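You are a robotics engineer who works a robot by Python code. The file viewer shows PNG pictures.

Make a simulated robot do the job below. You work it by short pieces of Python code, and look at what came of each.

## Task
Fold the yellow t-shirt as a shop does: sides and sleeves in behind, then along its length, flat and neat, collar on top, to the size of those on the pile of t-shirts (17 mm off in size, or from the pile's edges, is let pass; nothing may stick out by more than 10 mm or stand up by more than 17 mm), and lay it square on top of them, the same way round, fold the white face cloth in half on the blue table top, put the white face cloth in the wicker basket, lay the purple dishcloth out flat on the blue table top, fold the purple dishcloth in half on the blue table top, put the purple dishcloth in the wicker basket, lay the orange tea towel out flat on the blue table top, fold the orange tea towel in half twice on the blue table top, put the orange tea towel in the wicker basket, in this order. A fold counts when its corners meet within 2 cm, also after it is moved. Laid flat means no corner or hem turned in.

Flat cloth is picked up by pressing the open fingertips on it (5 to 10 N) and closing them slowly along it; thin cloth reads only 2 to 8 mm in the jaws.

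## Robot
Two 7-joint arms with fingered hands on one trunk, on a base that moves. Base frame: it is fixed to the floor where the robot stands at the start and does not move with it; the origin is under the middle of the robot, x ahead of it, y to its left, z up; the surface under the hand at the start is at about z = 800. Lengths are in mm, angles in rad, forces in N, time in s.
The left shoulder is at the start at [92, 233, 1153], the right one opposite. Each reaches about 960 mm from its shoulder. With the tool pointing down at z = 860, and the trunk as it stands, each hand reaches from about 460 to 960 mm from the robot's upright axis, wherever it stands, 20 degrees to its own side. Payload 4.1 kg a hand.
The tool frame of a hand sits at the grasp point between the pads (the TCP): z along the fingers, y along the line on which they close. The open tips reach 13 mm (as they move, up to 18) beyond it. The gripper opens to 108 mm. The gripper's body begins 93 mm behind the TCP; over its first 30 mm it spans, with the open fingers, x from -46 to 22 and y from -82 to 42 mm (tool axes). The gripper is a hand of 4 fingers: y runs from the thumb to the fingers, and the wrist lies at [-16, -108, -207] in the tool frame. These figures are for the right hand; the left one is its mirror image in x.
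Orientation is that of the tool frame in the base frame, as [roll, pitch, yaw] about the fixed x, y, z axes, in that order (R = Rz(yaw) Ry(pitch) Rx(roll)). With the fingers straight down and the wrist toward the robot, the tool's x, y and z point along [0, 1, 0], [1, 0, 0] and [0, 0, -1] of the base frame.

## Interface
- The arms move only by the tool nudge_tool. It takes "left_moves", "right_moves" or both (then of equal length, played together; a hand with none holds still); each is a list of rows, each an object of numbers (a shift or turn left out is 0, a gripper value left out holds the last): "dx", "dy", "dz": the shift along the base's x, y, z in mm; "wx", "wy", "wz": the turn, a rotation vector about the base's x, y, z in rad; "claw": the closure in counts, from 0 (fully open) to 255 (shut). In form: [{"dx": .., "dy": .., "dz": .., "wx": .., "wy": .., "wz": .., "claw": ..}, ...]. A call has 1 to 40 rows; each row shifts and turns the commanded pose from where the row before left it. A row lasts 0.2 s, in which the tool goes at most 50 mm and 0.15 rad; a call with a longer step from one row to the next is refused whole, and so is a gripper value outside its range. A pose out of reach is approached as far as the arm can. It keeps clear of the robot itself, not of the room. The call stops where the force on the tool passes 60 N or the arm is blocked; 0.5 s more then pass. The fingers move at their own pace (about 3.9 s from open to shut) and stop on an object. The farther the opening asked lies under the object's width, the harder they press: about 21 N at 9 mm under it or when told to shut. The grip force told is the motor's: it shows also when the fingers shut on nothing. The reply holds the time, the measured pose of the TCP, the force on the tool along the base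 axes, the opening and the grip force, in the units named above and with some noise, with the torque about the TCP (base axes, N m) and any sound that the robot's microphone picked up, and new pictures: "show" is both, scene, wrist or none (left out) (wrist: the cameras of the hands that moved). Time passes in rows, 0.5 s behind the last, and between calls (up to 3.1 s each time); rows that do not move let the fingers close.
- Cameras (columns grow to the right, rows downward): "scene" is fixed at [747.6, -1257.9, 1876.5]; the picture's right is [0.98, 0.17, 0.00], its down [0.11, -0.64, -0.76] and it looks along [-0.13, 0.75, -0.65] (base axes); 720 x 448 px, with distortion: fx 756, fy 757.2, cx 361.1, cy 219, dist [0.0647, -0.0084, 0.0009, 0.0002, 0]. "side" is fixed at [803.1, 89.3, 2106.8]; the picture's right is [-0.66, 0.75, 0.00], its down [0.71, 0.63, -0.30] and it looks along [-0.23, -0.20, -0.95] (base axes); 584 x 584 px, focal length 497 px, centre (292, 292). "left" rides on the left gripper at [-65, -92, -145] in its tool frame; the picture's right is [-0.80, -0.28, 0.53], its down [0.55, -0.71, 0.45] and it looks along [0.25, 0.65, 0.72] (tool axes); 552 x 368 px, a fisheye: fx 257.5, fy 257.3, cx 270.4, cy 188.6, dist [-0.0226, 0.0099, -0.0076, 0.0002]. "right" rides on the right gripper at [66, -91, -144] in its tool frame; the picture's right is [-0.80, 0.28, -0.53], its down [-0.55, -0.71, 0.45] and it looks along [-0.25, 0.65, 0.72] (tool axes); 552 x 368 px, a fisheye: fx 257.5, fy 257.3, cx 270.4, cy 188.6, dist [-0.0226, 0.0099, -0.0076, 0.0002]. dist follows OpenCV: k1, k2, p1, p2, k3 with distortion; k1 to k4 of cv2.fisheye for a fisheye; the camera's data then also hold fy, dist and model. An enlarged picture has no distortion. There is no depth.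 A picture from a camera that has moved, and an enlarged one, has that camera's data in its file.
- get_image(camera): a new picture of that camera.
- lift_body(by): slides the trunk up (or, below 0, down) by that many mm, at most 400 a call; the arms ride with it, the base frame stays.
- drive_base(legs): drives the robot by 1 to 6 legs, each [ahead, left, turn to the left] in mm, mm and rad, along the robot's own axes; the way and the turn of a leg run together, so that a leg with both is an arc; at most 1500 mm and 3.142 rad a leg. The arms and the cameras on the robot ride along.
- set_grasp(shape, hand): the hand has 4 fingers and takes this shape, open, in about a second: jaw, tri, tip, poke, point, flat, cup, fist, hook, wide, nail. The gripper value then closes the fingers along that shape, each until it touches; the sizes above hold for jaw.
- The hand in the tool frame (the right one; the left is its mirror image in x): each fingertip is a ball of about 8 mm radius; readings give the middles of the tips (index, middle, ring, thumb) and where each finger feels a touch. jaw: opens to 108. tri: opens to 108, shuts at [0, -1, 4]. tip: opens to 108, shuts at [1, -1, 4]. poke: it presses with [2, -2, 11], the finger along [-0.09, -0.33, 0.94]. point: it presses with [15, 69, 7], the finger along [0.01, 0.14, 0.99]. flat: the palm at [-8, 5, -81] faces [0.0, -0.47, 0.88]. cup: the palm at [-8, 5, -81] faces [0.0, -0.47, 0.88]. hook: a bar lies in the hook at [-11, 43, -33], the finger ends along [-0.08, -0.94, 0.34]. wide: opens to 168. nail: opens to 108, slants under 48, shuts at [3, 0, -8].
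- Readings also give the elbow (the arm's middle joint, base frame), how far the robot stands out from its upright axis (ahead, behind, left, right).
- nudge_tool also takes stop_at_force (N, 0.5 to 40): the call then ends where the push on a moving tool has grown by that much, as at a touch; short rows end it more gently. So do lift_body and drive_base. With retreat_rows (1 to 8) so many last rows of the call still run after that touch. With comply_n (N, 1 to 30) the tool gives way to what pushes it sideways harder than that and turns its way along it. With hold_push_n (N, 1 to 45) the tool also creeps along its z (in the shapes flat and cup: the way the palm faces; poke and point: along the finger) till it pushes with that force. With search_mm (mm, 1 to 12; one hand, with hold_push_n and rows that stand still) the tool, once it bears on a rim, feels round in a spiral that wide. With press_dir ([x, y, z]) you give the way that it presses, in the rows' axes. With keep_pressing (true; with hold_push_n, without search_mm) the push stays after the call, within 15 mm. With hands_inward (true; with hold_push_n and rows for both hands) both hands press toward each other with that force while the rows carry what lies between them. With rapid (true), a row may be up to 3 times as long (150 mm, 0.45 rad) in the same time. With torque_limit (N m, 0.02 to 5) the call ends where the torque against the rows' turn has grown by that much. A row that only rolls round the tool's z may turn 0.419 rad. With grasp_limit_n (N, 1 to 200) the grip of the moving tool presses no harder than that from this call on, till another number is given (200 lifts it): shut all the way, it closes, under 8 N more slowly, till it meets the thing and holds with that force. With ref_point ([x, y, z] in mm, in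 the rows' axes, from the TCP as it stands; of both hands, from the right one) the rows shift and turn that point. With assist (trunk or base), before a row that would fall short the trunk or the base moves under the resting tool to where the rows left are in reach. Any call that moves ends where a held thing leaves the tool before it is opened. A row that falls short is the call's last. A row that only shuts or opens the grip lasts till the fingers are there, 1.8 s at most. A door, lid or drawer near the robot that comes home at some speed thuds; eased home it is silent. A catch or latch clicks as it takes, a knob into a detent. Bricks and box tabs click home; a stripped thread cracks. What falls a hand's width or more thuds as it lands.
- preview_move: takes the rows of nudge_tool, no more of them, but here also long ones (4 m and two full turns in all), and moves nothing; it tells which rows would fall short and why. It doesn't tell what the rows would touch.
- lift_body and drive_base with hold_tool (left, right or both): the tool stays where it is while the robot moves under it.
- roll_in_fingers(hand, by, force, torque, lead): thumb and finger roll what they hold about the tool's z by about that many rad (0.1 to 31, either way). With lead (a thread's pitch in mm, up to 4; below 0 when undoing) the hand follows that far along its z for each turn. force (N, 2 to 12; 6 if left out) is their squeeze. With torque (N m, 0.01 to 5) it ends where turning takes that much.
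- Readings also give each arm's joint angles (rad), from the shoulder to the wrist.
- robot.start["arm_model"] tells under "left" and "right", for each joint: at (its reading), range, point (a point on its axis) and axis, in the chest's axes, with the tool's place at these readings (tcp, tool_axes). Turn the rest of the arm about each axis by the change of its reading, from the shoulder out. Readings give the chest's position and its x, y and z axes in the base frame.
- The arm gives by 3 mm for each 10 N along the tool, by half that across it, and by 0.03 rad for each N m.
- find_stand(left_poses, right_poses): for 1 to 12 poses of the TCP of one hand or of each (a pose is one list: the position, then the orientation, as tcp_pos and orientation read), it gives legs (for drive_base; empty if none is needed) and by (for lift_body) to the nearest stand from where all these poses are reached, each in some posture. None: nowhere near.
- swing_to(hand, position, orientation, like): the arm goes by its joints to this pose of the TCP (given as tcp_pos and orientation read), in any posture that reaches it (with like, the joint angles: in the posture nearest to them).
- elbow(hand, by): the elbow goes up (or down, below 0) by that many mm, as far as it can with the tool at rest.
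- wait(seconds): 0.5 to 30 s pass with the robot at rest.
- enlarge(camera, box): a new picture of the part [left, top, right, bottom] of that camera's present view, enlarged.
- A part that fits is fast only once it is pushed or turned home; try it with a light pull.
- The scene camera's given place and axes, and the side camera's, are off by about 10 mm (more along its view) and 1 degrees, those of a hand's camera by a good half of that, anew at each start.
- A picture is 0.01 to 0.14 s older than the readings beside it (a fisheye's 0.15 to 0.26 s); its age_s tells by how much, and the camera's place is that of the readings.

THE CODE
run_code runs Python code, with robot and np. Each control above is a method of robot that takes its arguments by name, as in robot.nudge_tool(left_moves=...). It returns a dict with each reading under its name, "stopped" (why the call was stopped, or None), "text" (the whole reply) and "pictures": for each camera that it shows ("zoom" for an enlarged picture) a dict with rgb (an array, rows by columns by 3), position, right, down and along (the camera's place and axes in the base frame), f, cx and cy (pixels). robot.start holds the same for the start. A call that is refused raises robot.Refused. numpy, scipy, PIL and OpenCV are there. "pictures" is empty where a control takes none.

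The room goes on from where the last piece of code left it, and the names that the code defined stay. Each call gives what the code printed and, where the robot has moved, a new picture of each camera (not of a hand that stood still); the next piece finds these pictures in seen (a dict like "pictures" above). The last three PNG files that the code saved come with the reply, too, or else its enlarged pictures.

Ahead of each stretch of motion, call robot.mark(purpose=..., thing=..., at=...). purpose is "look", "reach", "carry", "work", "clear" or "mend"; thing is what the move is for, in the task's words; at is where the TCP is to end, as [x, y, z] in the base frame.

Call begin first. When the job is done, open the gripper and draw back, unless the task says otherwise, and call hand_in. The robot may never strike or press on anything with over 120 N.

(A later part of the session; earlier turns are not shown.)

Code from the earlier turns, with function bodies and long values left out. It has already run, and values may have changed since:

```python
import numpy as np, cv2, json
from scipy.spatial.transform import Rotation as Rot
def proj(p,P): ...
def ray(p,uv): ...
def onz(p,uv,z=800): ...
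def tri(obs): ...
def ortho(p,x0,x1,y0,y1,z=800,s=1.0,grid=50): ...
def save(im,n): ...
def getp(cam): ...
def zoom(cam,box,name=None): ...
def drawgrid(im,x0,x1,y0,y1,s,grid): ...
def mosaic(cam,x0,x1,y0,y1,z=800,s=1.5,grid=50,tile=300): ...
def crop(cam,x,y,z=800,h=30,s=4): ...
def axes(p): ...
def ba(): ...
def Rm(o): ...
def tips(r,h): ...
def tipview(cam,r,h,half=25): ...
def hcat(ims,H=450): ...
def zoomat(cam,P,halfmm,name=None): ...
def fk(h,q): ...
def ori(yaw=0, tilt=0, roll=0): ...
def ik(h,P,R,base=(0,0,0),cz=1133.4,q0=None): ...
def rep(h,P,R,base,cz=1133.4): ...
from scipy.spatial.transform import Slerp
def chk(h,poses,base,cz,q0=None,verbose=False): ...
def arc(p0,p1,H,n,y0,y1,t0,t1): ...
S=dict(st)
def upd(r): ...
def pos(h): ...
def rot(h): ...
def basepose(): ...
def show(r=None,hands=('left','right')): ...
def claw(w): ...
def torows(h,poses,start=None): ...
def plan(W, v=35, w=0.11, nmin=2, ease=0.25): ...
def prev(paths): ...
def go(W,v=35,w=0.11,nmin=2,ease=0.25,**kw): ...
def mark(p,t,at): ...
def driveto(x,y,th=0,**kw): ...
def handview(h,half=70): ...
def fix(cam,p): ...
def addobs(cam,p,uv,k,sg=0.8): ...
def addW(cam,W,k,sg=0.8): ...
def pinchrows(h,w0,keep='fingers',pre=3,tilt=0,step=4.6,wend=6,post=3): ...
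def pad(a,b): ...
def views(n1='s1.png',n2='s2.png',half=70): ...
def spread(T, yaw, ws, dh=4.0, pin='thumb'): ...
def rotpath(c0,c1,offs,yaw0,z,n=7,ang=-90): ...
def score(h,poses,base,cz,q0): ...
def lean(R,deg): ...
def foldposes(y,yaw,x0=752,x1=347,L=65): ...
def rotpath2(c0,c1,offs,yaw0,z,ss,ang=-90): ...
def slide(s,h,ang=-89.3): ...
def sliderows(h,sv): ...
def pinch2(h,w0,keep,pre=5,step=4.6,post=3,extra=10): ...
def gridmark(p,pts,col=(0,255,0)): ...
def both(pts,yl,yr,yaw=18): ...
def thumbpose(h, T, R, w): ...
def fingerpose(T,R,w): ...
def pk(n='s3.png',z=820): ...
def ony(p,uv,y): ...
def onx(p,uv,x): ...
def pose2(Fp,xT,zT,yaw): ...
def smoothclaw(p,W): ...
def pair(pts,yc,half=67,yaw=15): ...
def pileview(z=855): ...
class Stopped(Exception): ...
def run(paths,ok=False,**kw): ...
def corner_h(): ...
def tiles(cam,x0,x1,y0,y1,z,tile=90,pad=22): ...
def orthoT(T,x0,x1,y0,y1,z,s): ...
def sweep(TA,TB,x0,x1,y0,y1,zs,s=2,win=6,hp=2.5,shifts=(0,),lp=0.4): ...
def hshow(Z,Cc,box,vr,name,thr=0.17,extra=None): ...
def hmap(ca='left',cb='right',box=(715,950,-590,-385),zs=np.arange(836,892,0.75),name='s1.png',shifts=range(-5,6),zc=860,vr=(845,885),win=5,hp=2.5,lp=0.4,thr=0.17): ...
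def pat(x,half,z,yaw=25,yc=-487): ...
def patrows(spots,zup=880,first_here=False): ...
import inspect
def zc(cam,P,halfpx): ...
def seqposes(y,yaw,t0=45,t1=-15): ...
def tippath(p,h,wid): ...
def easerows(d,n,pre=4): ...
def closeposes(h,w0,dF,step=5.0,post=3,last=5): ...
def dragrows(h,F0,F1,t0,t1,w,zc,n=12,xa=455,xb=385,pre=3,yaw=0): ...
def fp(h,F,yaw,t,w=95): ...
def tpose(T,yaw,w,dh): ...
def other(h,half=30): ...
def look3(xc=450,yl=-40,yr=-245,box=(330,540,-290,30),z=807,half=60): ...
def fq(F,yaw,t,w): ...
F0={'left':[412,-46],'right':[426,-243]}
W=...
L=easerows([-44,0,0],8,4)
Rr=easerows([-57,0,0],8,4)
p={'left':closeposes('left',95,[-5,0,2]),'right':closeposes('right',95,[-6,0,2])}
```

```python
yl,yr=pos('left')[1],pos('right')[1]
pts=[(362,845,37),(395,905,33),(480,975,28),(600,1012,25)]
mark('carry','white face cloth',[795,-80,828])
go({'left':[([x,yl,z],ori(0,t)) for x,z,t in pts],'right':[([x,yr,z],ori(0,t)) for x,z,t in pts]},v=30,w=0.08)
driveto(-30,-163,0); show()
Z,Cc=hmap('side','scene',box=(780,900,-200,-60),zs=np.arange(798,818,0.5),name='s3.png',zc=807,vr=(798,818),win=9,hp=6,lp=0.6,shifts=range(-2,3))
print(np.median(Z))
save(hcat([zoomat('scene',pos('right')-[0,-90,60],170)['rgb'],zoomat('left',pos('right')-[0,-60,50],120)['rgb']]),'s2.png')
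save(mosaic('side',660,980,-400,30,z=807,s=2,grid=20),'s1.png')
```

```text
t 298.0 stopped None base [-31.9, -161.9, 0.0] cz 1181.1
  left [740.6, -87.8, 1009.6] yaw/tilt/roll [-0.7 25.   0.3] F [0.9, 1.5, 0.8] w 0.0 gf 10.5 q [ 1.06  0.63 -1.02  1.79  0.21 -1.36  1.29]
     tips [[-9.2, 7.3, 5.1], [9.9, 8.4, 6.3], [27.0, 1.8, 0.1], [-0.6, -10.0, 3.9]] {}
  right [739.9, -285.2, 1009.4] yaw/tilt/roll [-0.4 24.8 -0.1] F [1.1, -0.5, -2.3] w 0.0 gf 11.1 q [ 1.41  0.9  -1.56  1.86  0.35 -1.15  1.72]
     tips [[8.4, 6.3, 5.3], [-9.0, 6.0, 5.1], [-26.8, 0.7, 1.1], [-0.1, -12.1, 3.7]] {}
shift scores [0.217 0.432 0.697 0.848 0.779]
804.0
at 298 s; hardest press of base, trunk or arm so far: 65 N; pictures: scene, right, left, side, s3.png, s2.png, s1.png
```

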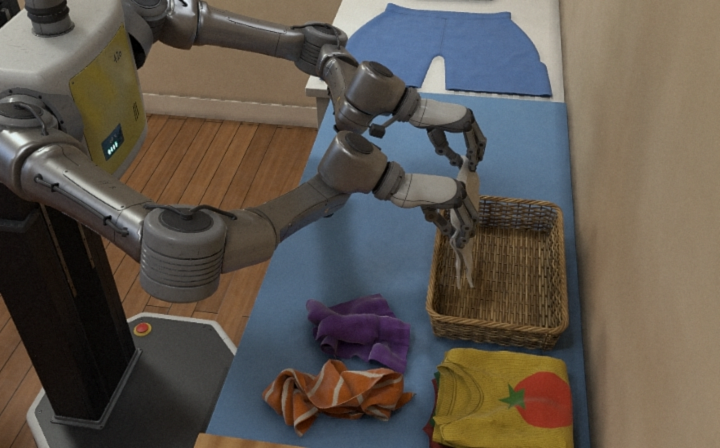

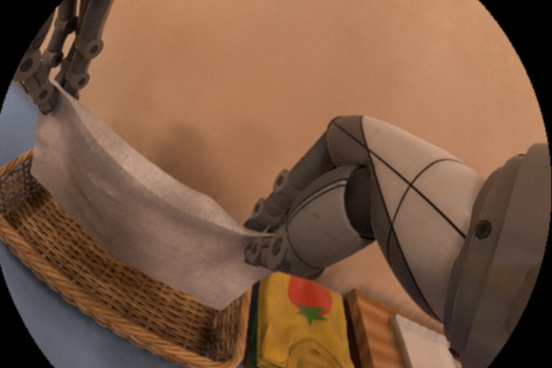

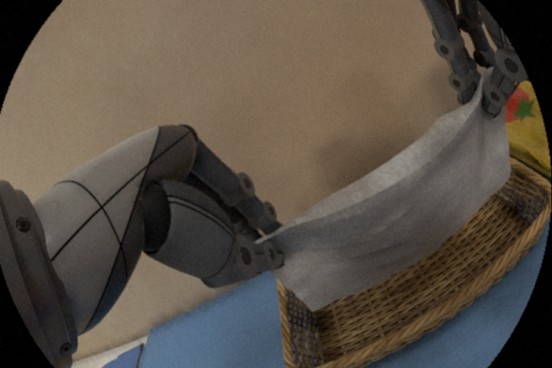

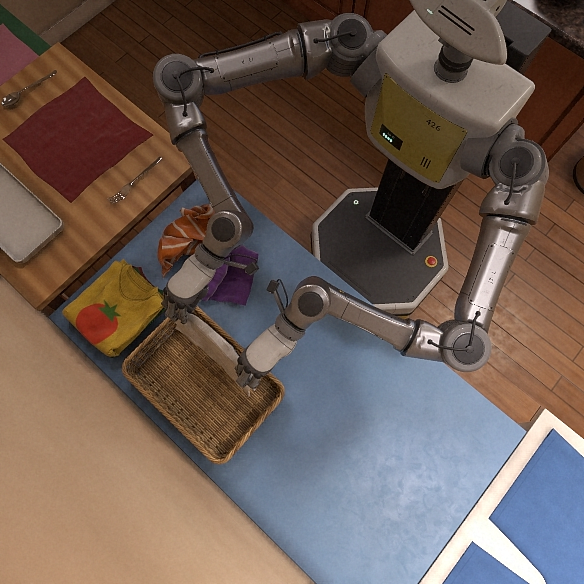

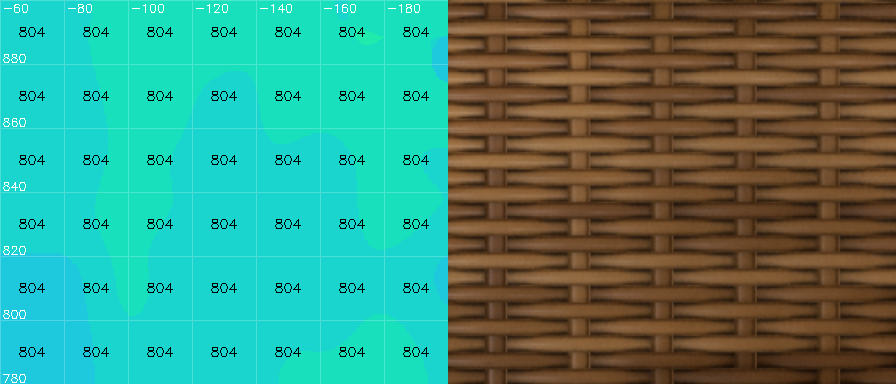

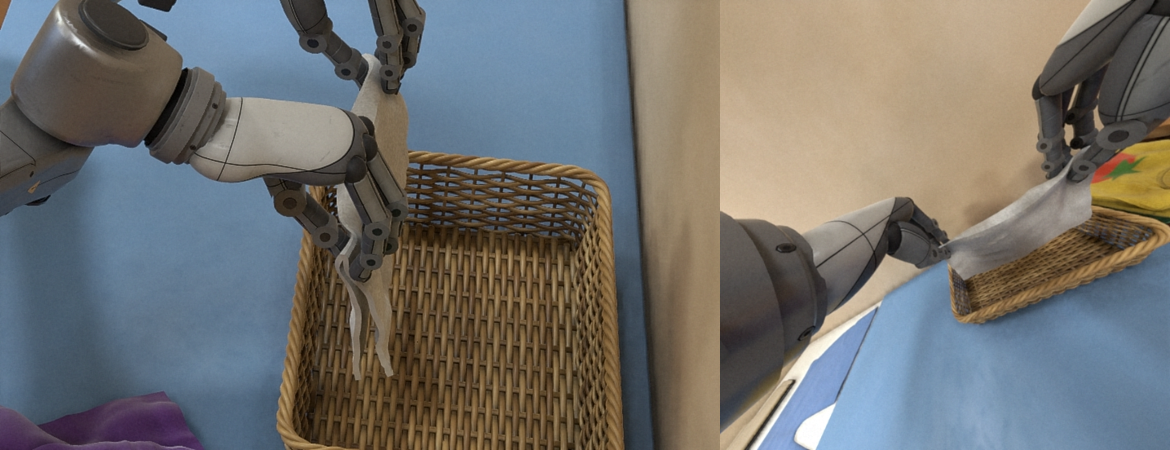

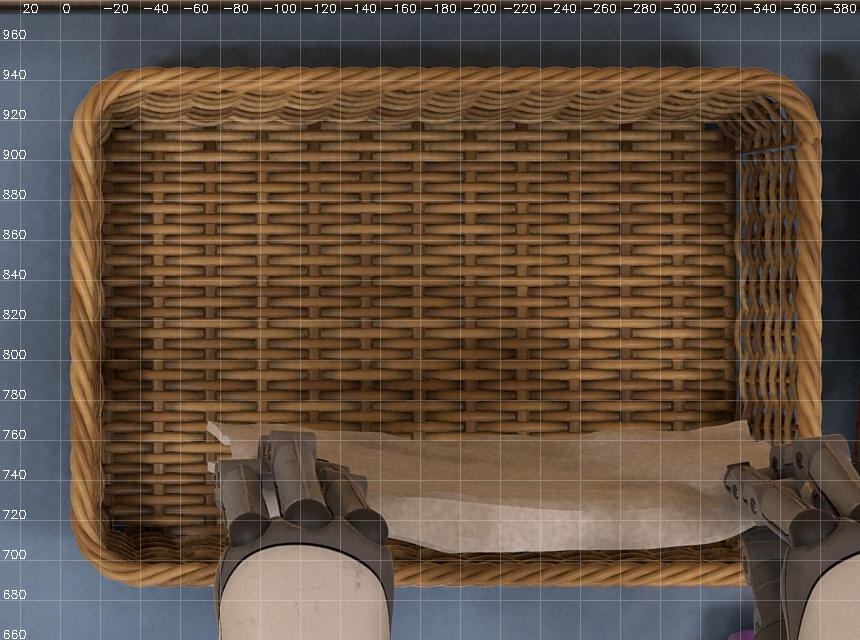

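```python
yl,yr=-80,-277
pts=[(835,985,18),(880,935,12),(880,908,12),(862,897,12),(835,880,11),(806,853,9),(787,827,7)]
p=plan({'left':[([x,yl,z],ori(0,t)) for x,z,t in pts],'right':[([x,yr,z],ori(0,t)) for x,z,t in pts]},v=16,w=0.08); prev(p)
mark('carry','white face cloth',[787,yl,827])
run(p); show()
def lookb(z=812):
    save(np.hstack([mosaic('side',690,950,-360,0,z=z,s=2,grid=20),mosaic('scene',690,950,-360,0,z=z,s=2,grid=20)]),'s3.png')
    save(np.hstack([zoomat('left',pos('left')+[40,0,0],80)['rgb'],zoomat('right',pos('right')+[40,0,0],80)['rgb']]),'s1.png')
lookb()
```

```text
rows 27 every row is in reach
left fingertips at the last pose, as now bent (base frame): [[795.0, -89.0, 823.0], [797.0, -70.0, 822.0], [788.0, -53.0, 826.0], [778.0, -81.0, 822.0]]
right fingertips at the last pose, as now bent (base frame): [[793.0, -268.0, 823.0], [793.0, -286.0, 823.0], [788.0, -304.0, 826.0], [775.0, -277.0, 822.0]]
t 304.2 stopped None base [-32.0, -161.9, 0.0] cz 1180.5
  left [787.3, -80.0, 827.7] yaw/tilt/roll [-0.1  7.   0.1] F [0.4, -0.2, 3.3] w 0.0 gf 11.1 q [ 1.02  0.46 -1.08  1.28  0.42 -1.09  1.14]
     tips [[-8.7, 5.3, 4.8], [9.4, 8.7, 5.8], [27.0, 1.8, 0.1], [-1.1, -10.4, 3.8]] {}
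  right [787.3, -276.7, 827.8] yaw/tilt/roll [-0.2  6.9  0.1] F [2.3, -1.1, 2.4] w 0.0 gf 10.8 q [ 1.3   0.63 -1.64  1.36  0.62 -0.85  1.52]
     tips [[10.0, 3.9, 5.3], [-9.0, 6.0, 5.1], [-26.8, 0.7, 1.1], [-0.1, -12.1, 3.7]] {}
at 304 s; hardest press of base, trunk or arm so far: 65 N; pictures: scene, right, left, side, s3.png, s1.png
```

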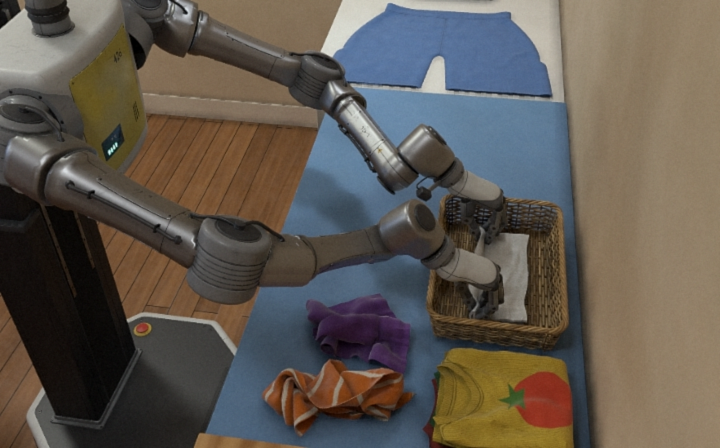

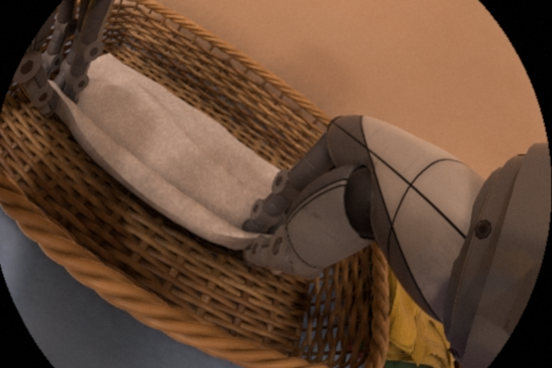

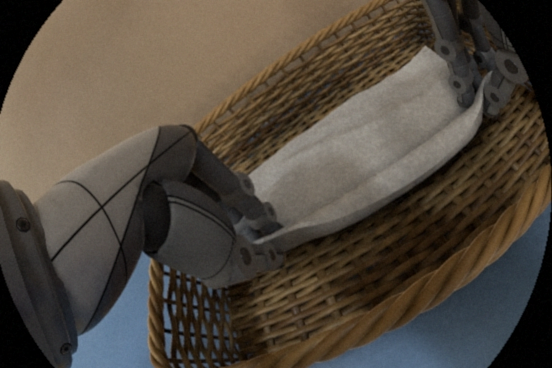

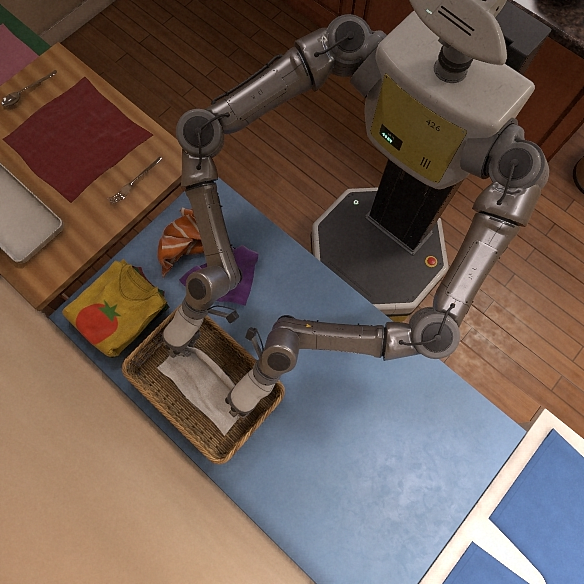

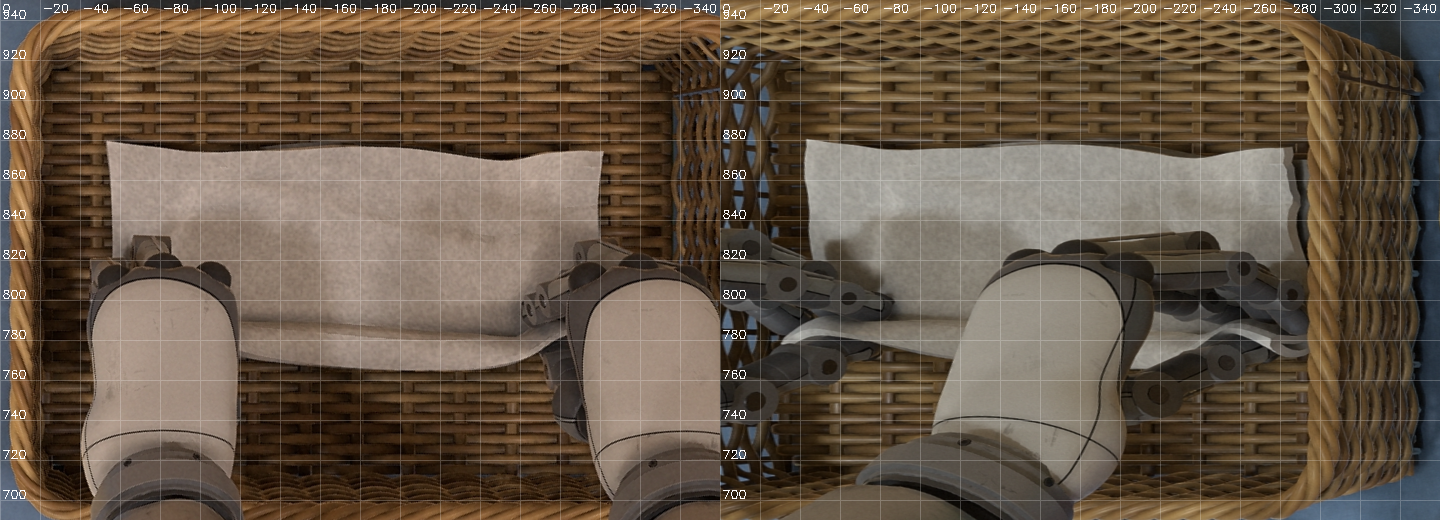

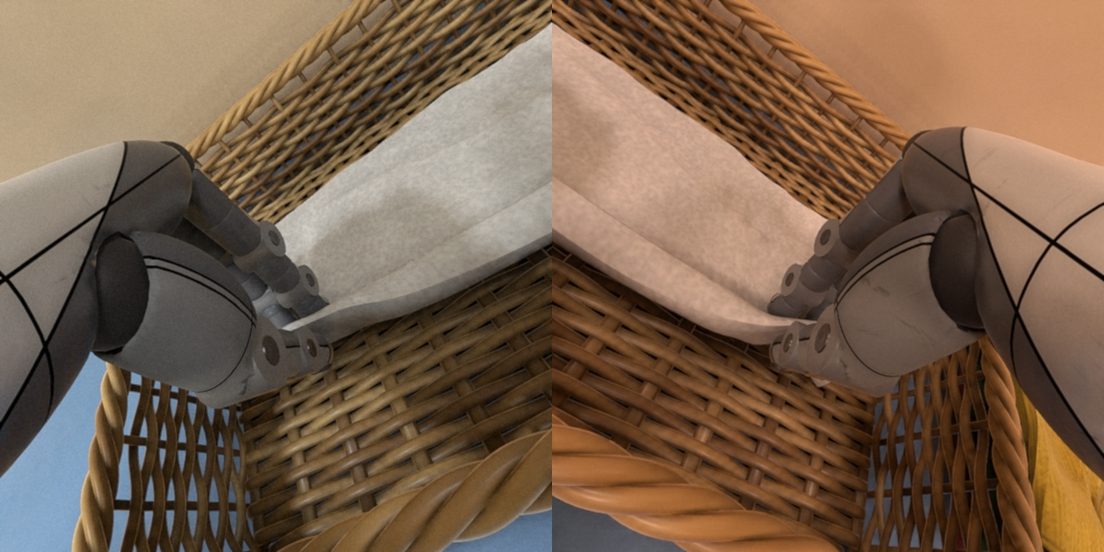

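```python
p={}
for h in ('left','right'):
    F=pos(h)+rot(h)@[0,7,4]; out=[]
    for w,t,dz in zip([8,14,20,26,32,38,38],[7,6,5,4,3,2,1],[1,2,3,4,6,10,22]):
        out.append(fingerpose(F+[0,0,dz],ori(0,t),w))
    p[h]=out
mark('clear','white face cloth',[700,-80,1000])
# carry on upward and back in the same pass
for h,(y,yaw) in (('left',(-130,-8)),('right',(-470,10))):
    P,R,c=p[h][-1]
    for a,z,k in ((0.0,878,0),(0.01,918,0.01),(0.08,955,0.08),(0.25,985,0.24),(0.46,1000,0.44),(0.66,1004,0.64),(0.84,1004,0.82),(0.95,1002,0.94),(1,1000,1)):
        p[h].append((np.array([P[0]+(660-P[0])*a,P[1]+(y-P[1])*k,z]),ori(yaw*a,1-a),c))
prev(p); run(p); show()
lookb()
save(np.hstack([mosaic('side',420,720,-620,-220,z=810,s=1.8,grid=20),mosaic('scene',420,720,-620,-220,z=810,s=1.8,grid=20)]),'s2.png')
```

```text
rows 16 every row is in reach
left fingertips at the last pose, as now bent (base frame): [[665.0, -140.0, 994.0], [669.0, -121.0, 993.0], [665.0, -104.0, 998.0], [649.0, -130.0, 995.0]]
right fingertips at the last pose, as now bent (base frame): [[663.0, -459.0, 994.0], [667.0, -478.0, 994.0], [666.0, -496.0, 998.0], [648.0, -472.0, 995.0]]
t 308.7 stopped None base [-32.0, -161.9, 0.0] cz 1180.5
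  left [660.3, -130.7, 999.1] yaw/tilt/roll [-7.6 -0.  -0.1] F [0.1, 1.0, 0.5] w 39.1 gf 0.0 q [ 1.16  0.59 -0.95  1.86  0.73 -1.6   1.16]
     tips [[-8.8, 27.5, 4.0], [10.4, 26.3, 4.3], [27.3, 26.9, 0.6], [2.5, -27.3, 3.3]] {}
  right [659.7, -470.0, 999.6] yaw/tilt/roll [10.3 -0.   0.2] F [-0.1, 0.1, -0.5] w 36.0 gf 0.1 q [ 1.47  1.34 -1.57  1.97  1.11 -0.83  1.  ]
     tips [[8.5, 26.0, 5.0], [-10.6, 27.5, 3.8], [-27.7, 27.1, -0.6], [-2.4, -27.2, 3.3]] {}
at 309 s; hardest press of base, trunk or arm so far: 65 N; pictures: scene, right, left, side, s3.png, s1.png, s2.png
```

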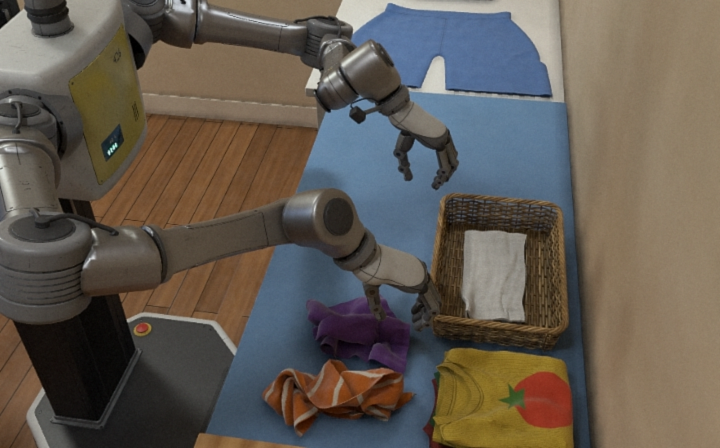

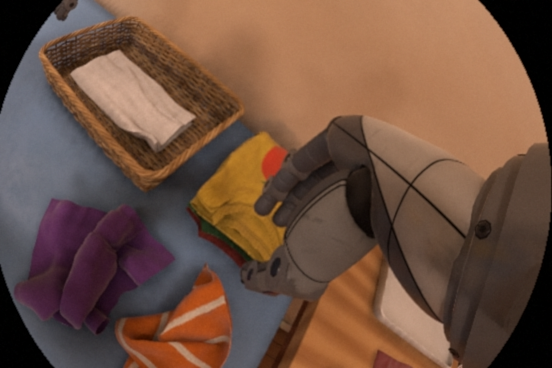

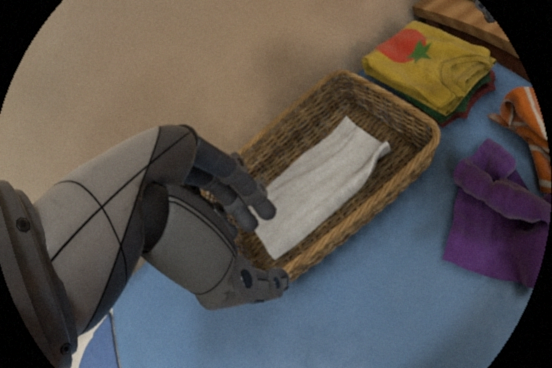

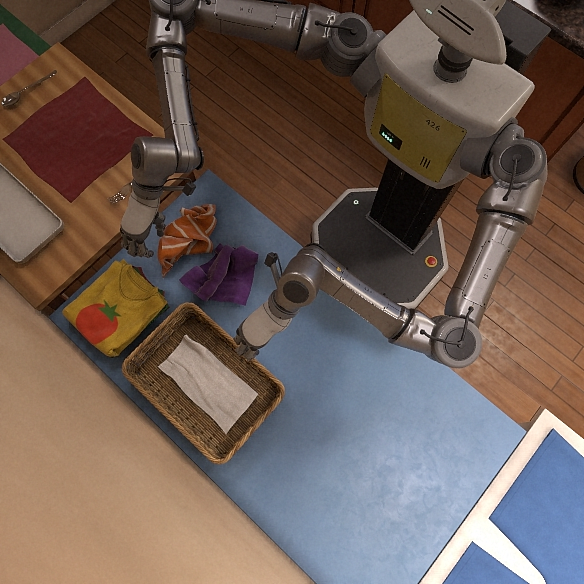

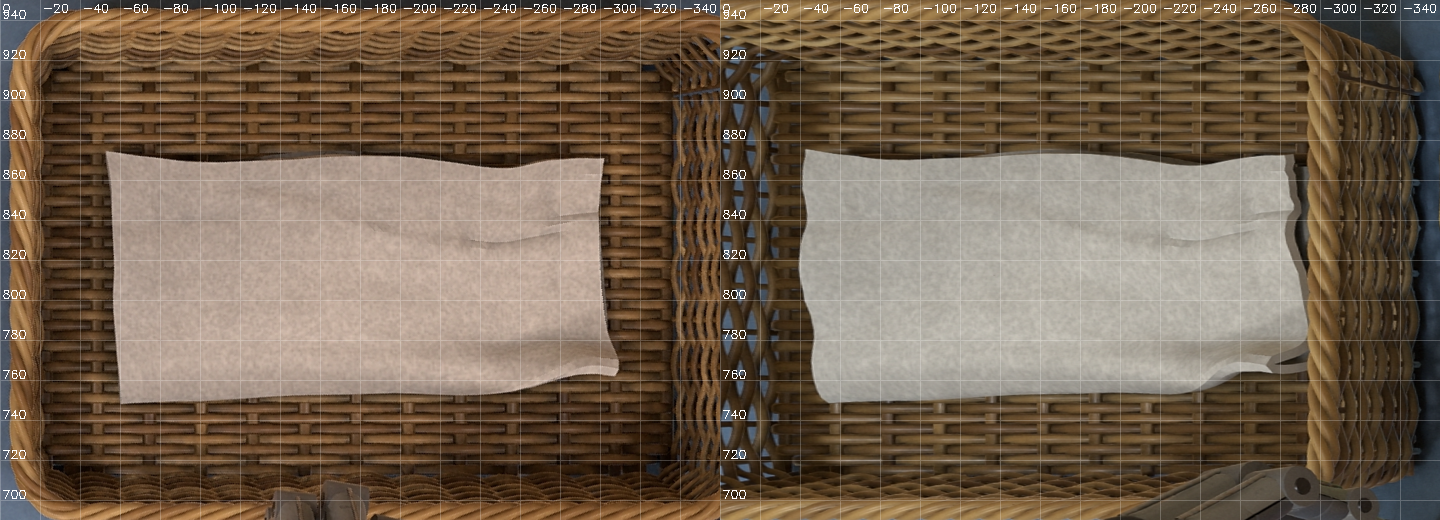

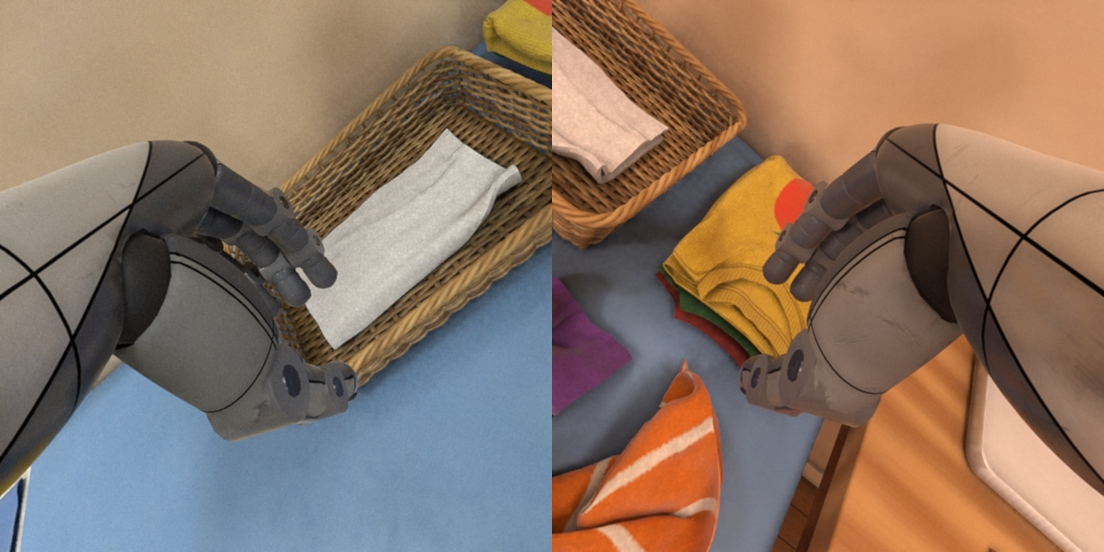

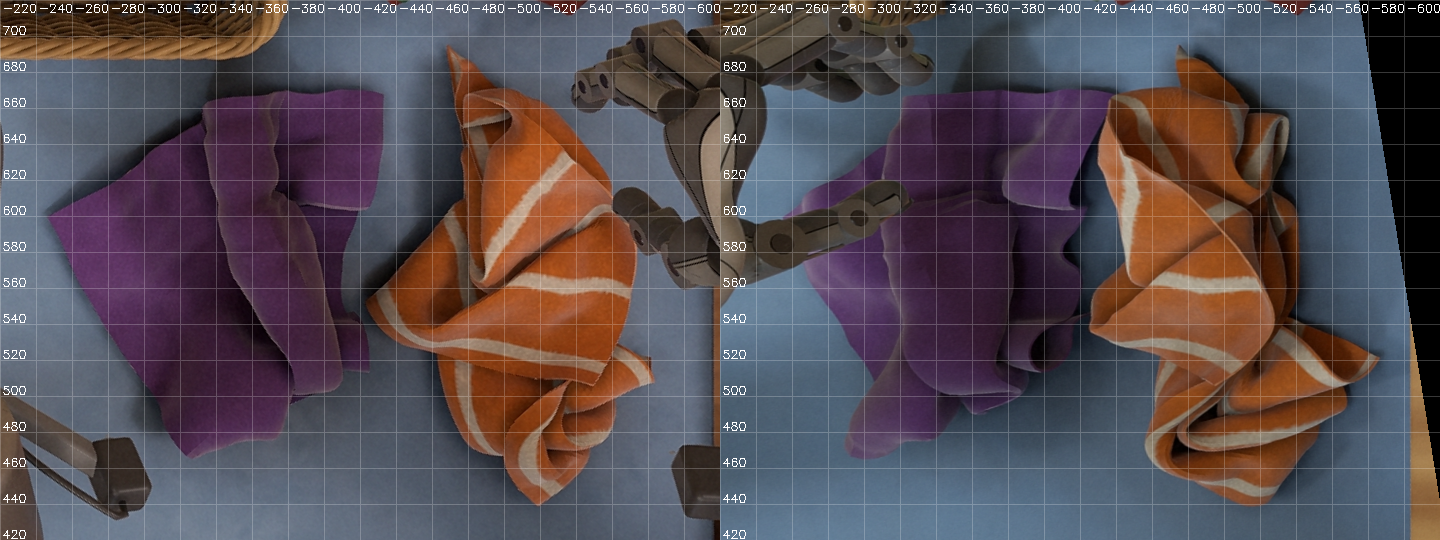

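```python
a=zoomat('side',[570,-345,815],135)['rgb']; 
save(mosaic('side',450,690,-450,-230,z=805,s=4,grid=20),'s1.png')
def zbox(cam,Ps,m=6):
    b=getp(cam); uv=proj(b,np.array(Ps,float)); H,W=b['rgb'].shape[:2]
    l,t=uv.min(0)-m; r,bt=uv.max(0)+m
    return zoom(cam,[max(l,0),max(t,0),min(r,W),min(bt,H)])
box=[[x,y,z] for x in(460,675) for y in (-440,-245) for z in (800,850)]
pr=zbox('right',[[600,-247,800],[668,-432,800],[514,-424,800],[465,-320,820],[660,-335,840],[500,-400,840]],10); pl=zbox('left',[[600,-247,800],[668,-432,800],[514,-424,800],[465,-320,820],[660,-335,840],[500,-400,840]],10); ps=zbox('scene',[[600,-247,800],[668,-432,800],[514,-424,800],[465,-320,820],[660,-335,840],[500,-400,840]],8)
def bright(im,g=0.7): return (255*(im/255.)**g).astype(np.uint8)
save(bright(hcat([cv2.resize(pr['rgb'],None,fx=1.6,fy=1.6),cv2.resize(pl['rgb'],None,fx=1.6,fy=1.6)])),'s2.png'); save(bright(cv2.resize(ps['rgb'],None,fx=1.5,fy=1.5)),'s3.png')
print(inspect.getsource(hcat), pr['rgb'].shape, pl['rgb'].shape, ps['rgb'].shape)
```

```text
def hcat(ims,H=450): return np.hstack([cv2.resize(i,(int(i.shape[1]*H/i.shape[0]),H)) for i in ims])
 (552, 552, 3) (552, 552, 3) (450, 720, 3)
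at 309 s; hardest press of base, trunk or arm so far: 65 N; pictures: s1.png, s2.png, s3.png
```

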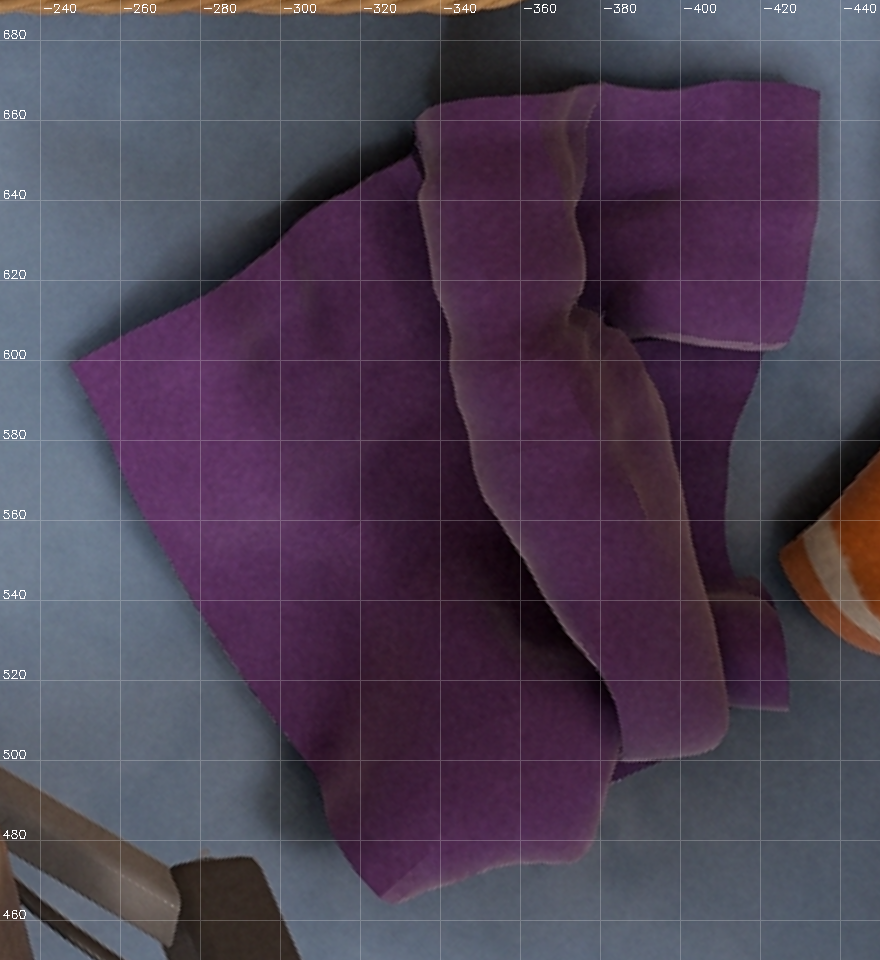

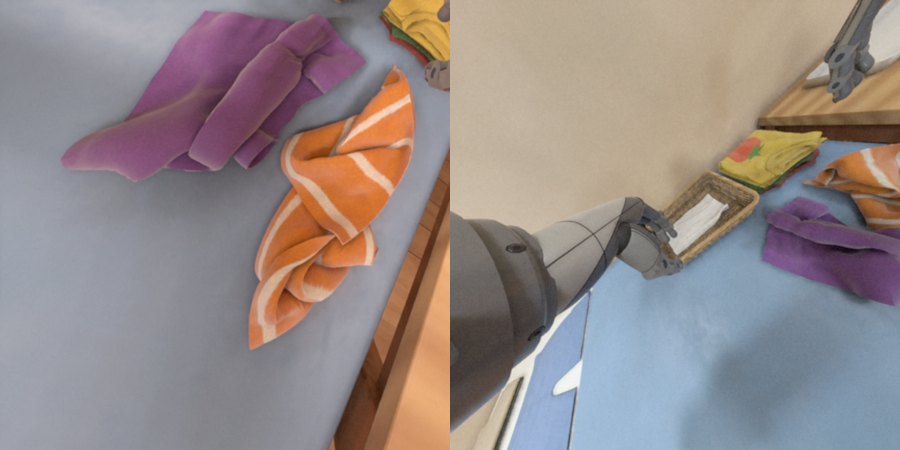

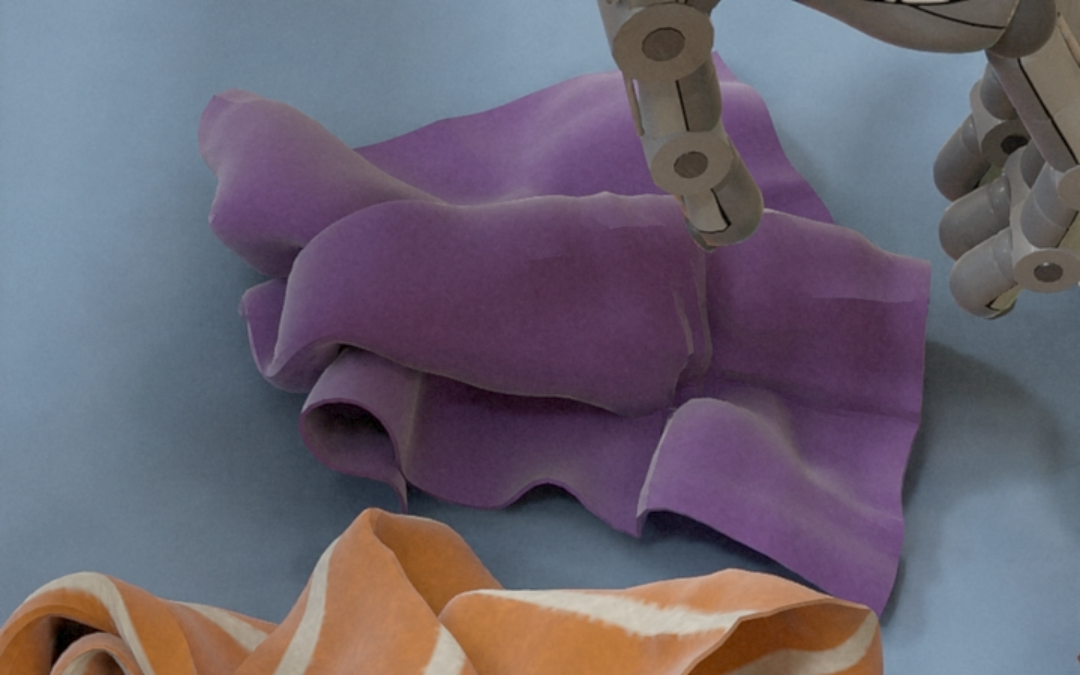

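```python
RA=ori(28,2); PA=np.array([578,-282,819.])
b=basepose(); cz=S['chest position'][2]
print(rep('left',PA,RA,b,cz))
W={'left':[(np.array([612,-215,965.]),ori(10,1),claw(38)),(PA+[3,6,60],ori(26,2)),(PA+[0,0,16],RA)]}
p=plan(W,v=30,w=0.1); prev(p)
mark('reach','purple dishcloth',PA)
run(p); show()
save(handview('left',60),'s1.png'); save(zoomat('scene',PA,70)['rgb'],'s2.png')
pp=zoomat('left',PA+[0,0,-15],60); im=pp['rgb'].copy()
for t in tips(S,'left'):
    uv=proj(pp,np.array([t[0],t[1],802.])); cv2.circle(im,tuple(int(a) for a in uv),5,(0,255,0),-1)
save(im,'s1.png')
```

```text
l [ 578 -282  819] e=0 m=0.42(j6) q=[ 1.5  0.1 -1.7  1.6  0.9 -1.6  2.3] el=[ 432    0 1135]
rows 12 every row is in reach
left fingertips at the last pose, as now bent (base frame): [[606.0, -277.0, 832.0], [597.0, -260.0, 832.0], [589.0, -245.0, 835.0], [553.0, -292.0, 831.0]]
t 311.4 stopped None base [-32.0, -161.9, 0.0] cz 1181.7
  left [578.0, -281.6, 834.7] yaw/tilt/roll [27.7  2.4  0.2] F [-1.4, 0.3, 0.4] w 39.1 gf 0.1 q [ 1.32  0.16 -1.53  1.58  0.73 -1.77  2.21]
     tips [[-8.8, 27.5, 4.0], [10.4, 26.3, 4.3], [27.3, 26.9, 0.6], [2.5, -27.3, 3.3]] {}
  right [659.9, -470.1, 999.8] yaw/tilt/roll [10.3 -0.   0.1] F [0.3, 0.1, 0.0] w 36.0 gf 0.1 q [ 1.47  1.34 -1.57  1.97  1.11 -0.83  1.01]
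     tips [[8.5, 26.0, 5.0], [-10.6, 27.5, 3.8], [-27.7, 27.1, -0.6], [-2.4, -27.2, 3.3]] {}
at 311 s; hardest press of base, trunk or arm so far: 65 N; pictures: scene, left, side, s2.png, s1.png
```

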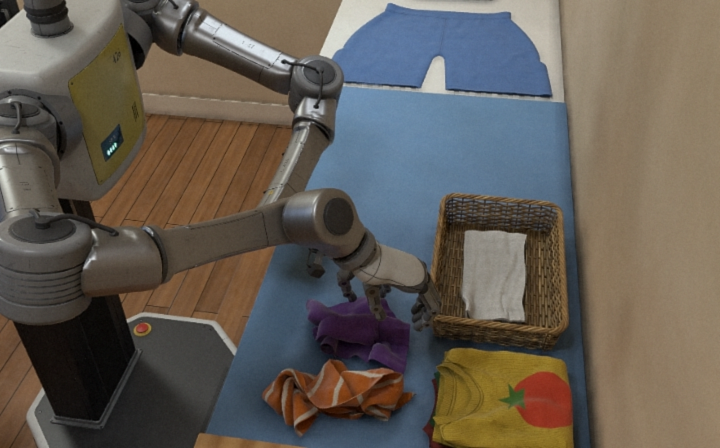

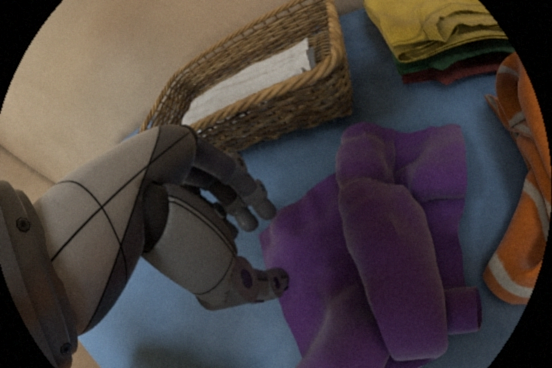

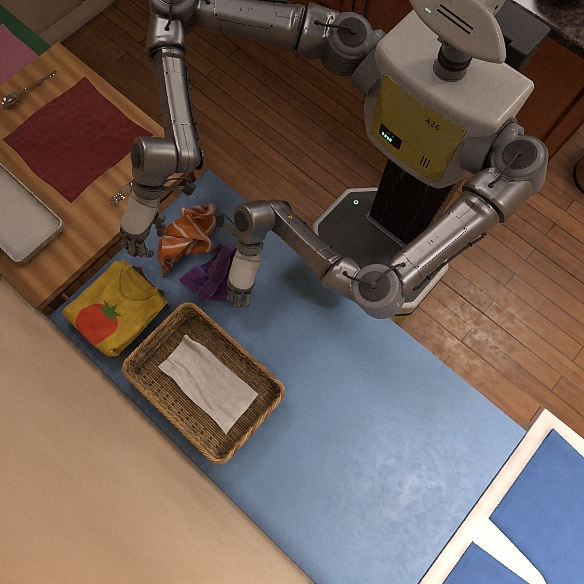

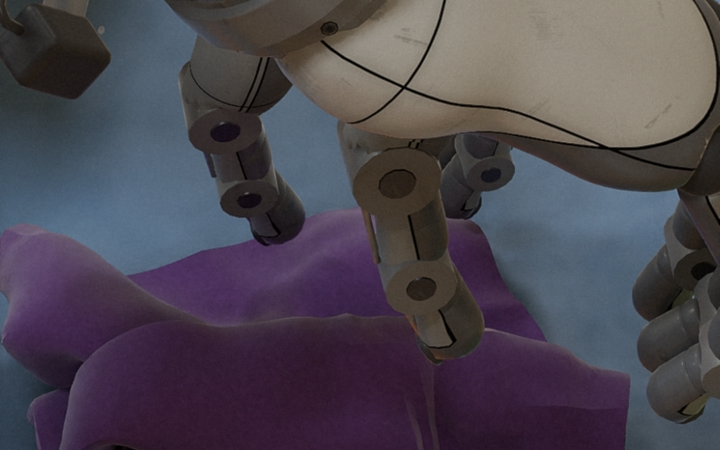

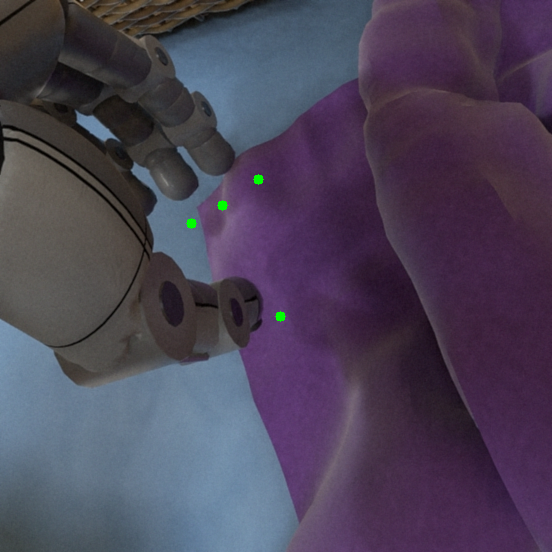

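```python
mark('reach','purple dishcloth',PA+[0,0,-5])
go({'left':[(PA+[0,0,-2],RA)]},v=8)
upd(robot.nudge_tool(left_moves=pinchrows('left',38,keep='mid',pre=4),hold_push_n=7,grasp_limit_n=15)); show(hands=('left',))
save(handview('left',45),'s1.png')
```

```text
t 318.2 stopped None base [-32.0, -161.9, 0.0] cz 1181.7
  left [578.1, -281.3, 812.6] yaw/tilt/roll [28.2  1.8 -0.1] F [-2.0, 1.9, 6.8] w 6.8 gf 14.6 q [ 1.29  0.15 -1.54  1.54  0.7  -1.74  2.2 ]
     tips [[-9.2, 7.7, 4.5], [10.0, 9.8, 3.9], [27.2, 7.4, 0.8], [-2.6, -5.5, 0.6]] {}
at 318 s; hardest press of base, trunk or arm so far: 65 N; pictures: scene, left, side, s1.png
```

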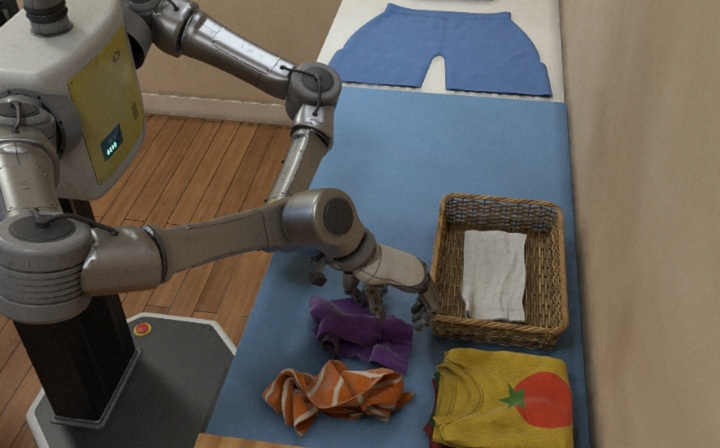

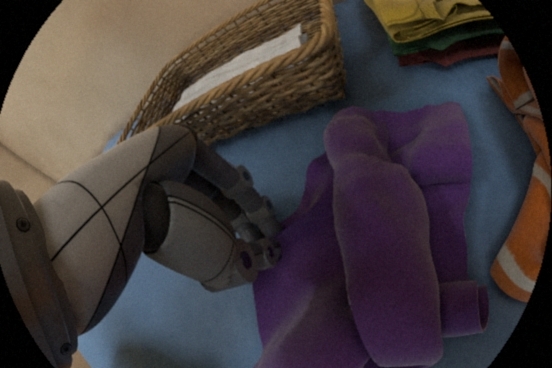

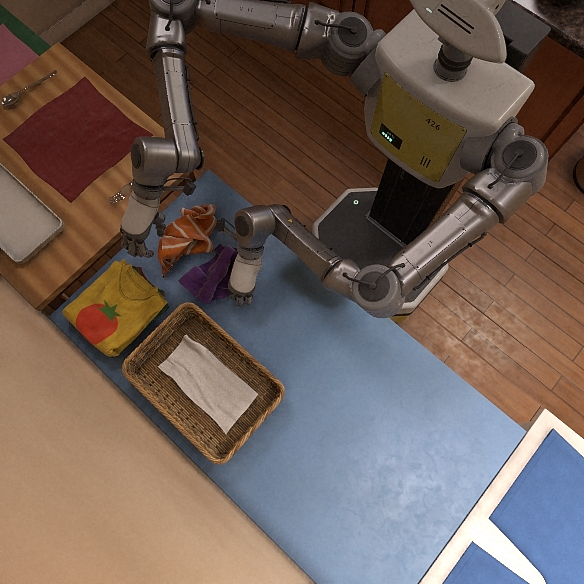

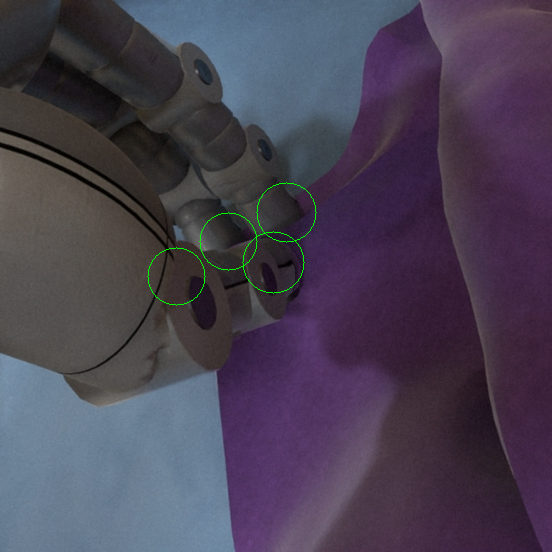

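```python
W={'left':[(pos('left')+[0,2,16],ori(26,2)),(np.array([592,-235,850.]),ori(12,2)),(np.array([612,-165,855.]),ori(-4,2))],
   'right':[(pos('right')+[0,0,-1],rot('right')),(np.array([652,-450,975.]),ori(6,1),claw(38)),(np.array([640,-405,905.]),ori(0,2))]}
p=plan(W,v=22,w=0.08); prev(p)
mark('work','purple dishcloth',W['left'][-1][0])
run(p); show()
save(np.hstack([mosaic('side',420,720,-500,-100,z=803,s=1.8,grid=20),mosaic('scene',420,720,-500,-100,z=803,s=1.8,grid=20)]),'s2.png')
def dots(h,half=70,z=802.):
    pp=zoomat(h,np.r_[pos(h)[:2],z+10],half); im=pp['rgb'].copy()
    for t in tips(S,h):
        uv=proj(pp,np.array([t[0],t[1],z])); cv2.circle(im,tuple(int(a) for a in uv),4,(0,255,0),-1)
    return im
save(bright(np.hstack([handview('left',60),dots('right',90)])),'s1.png')
```

```text
rows 11 every row is in reach
left fingertips at the last pose, as now bent (base frame): [[619.0, -175.0, 848.0], [623.0, -156.0, 848.0], [621.0, -139.0, 851.0], [606.0, -167.0, 851.0]]
right fingertips at the last pose, as now bent (base frame): [[667.0, -397.0, 900.0], [668.0, -415.0, 902.0], [667.0, -433.0, 906.0], [614.0, -407.0, 901.0]]
t 320.9 stopped None base [-32.0, -161.9, 0.0] cz 1181.5
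  left [611.7, -164.6, 852.4] yaw/tilt/roll [-4.1  1.9 -0.2] F [-1.1, -0.6, 0.6] w 5.8 gf 14.9 q [ 1.29  0.62 -1.58  1.91  0.57 -1.3   1.73]
     tips [[-8.8, 9.3, 4.6], [10.0, 9.8, 3.9], [27.1, 5.7, 0.6], [-2.6, -5.5, 0.6]] {}
  right [640.5, -404.7, 904.9] yaw/tilt/roll [-0.2  2.1 -0.2] F [-0.7, -0.9, 0.3] w 36.0 gf 0.1 q [ 1.29  1.16 -1.59  2.04  0.66 -1.01  1.52]
     tips [[8.5, 26.0, 5.0], [-10.6, 27.5, 3.8], [-27.7, 27.1, -0.6], [-2.4, -27.2, 3.3]] {}
at 321 s; hardest press of base, trunk or arm so far: 65 N; pictures: scene, right, left, side, s2.png, s1.png
```

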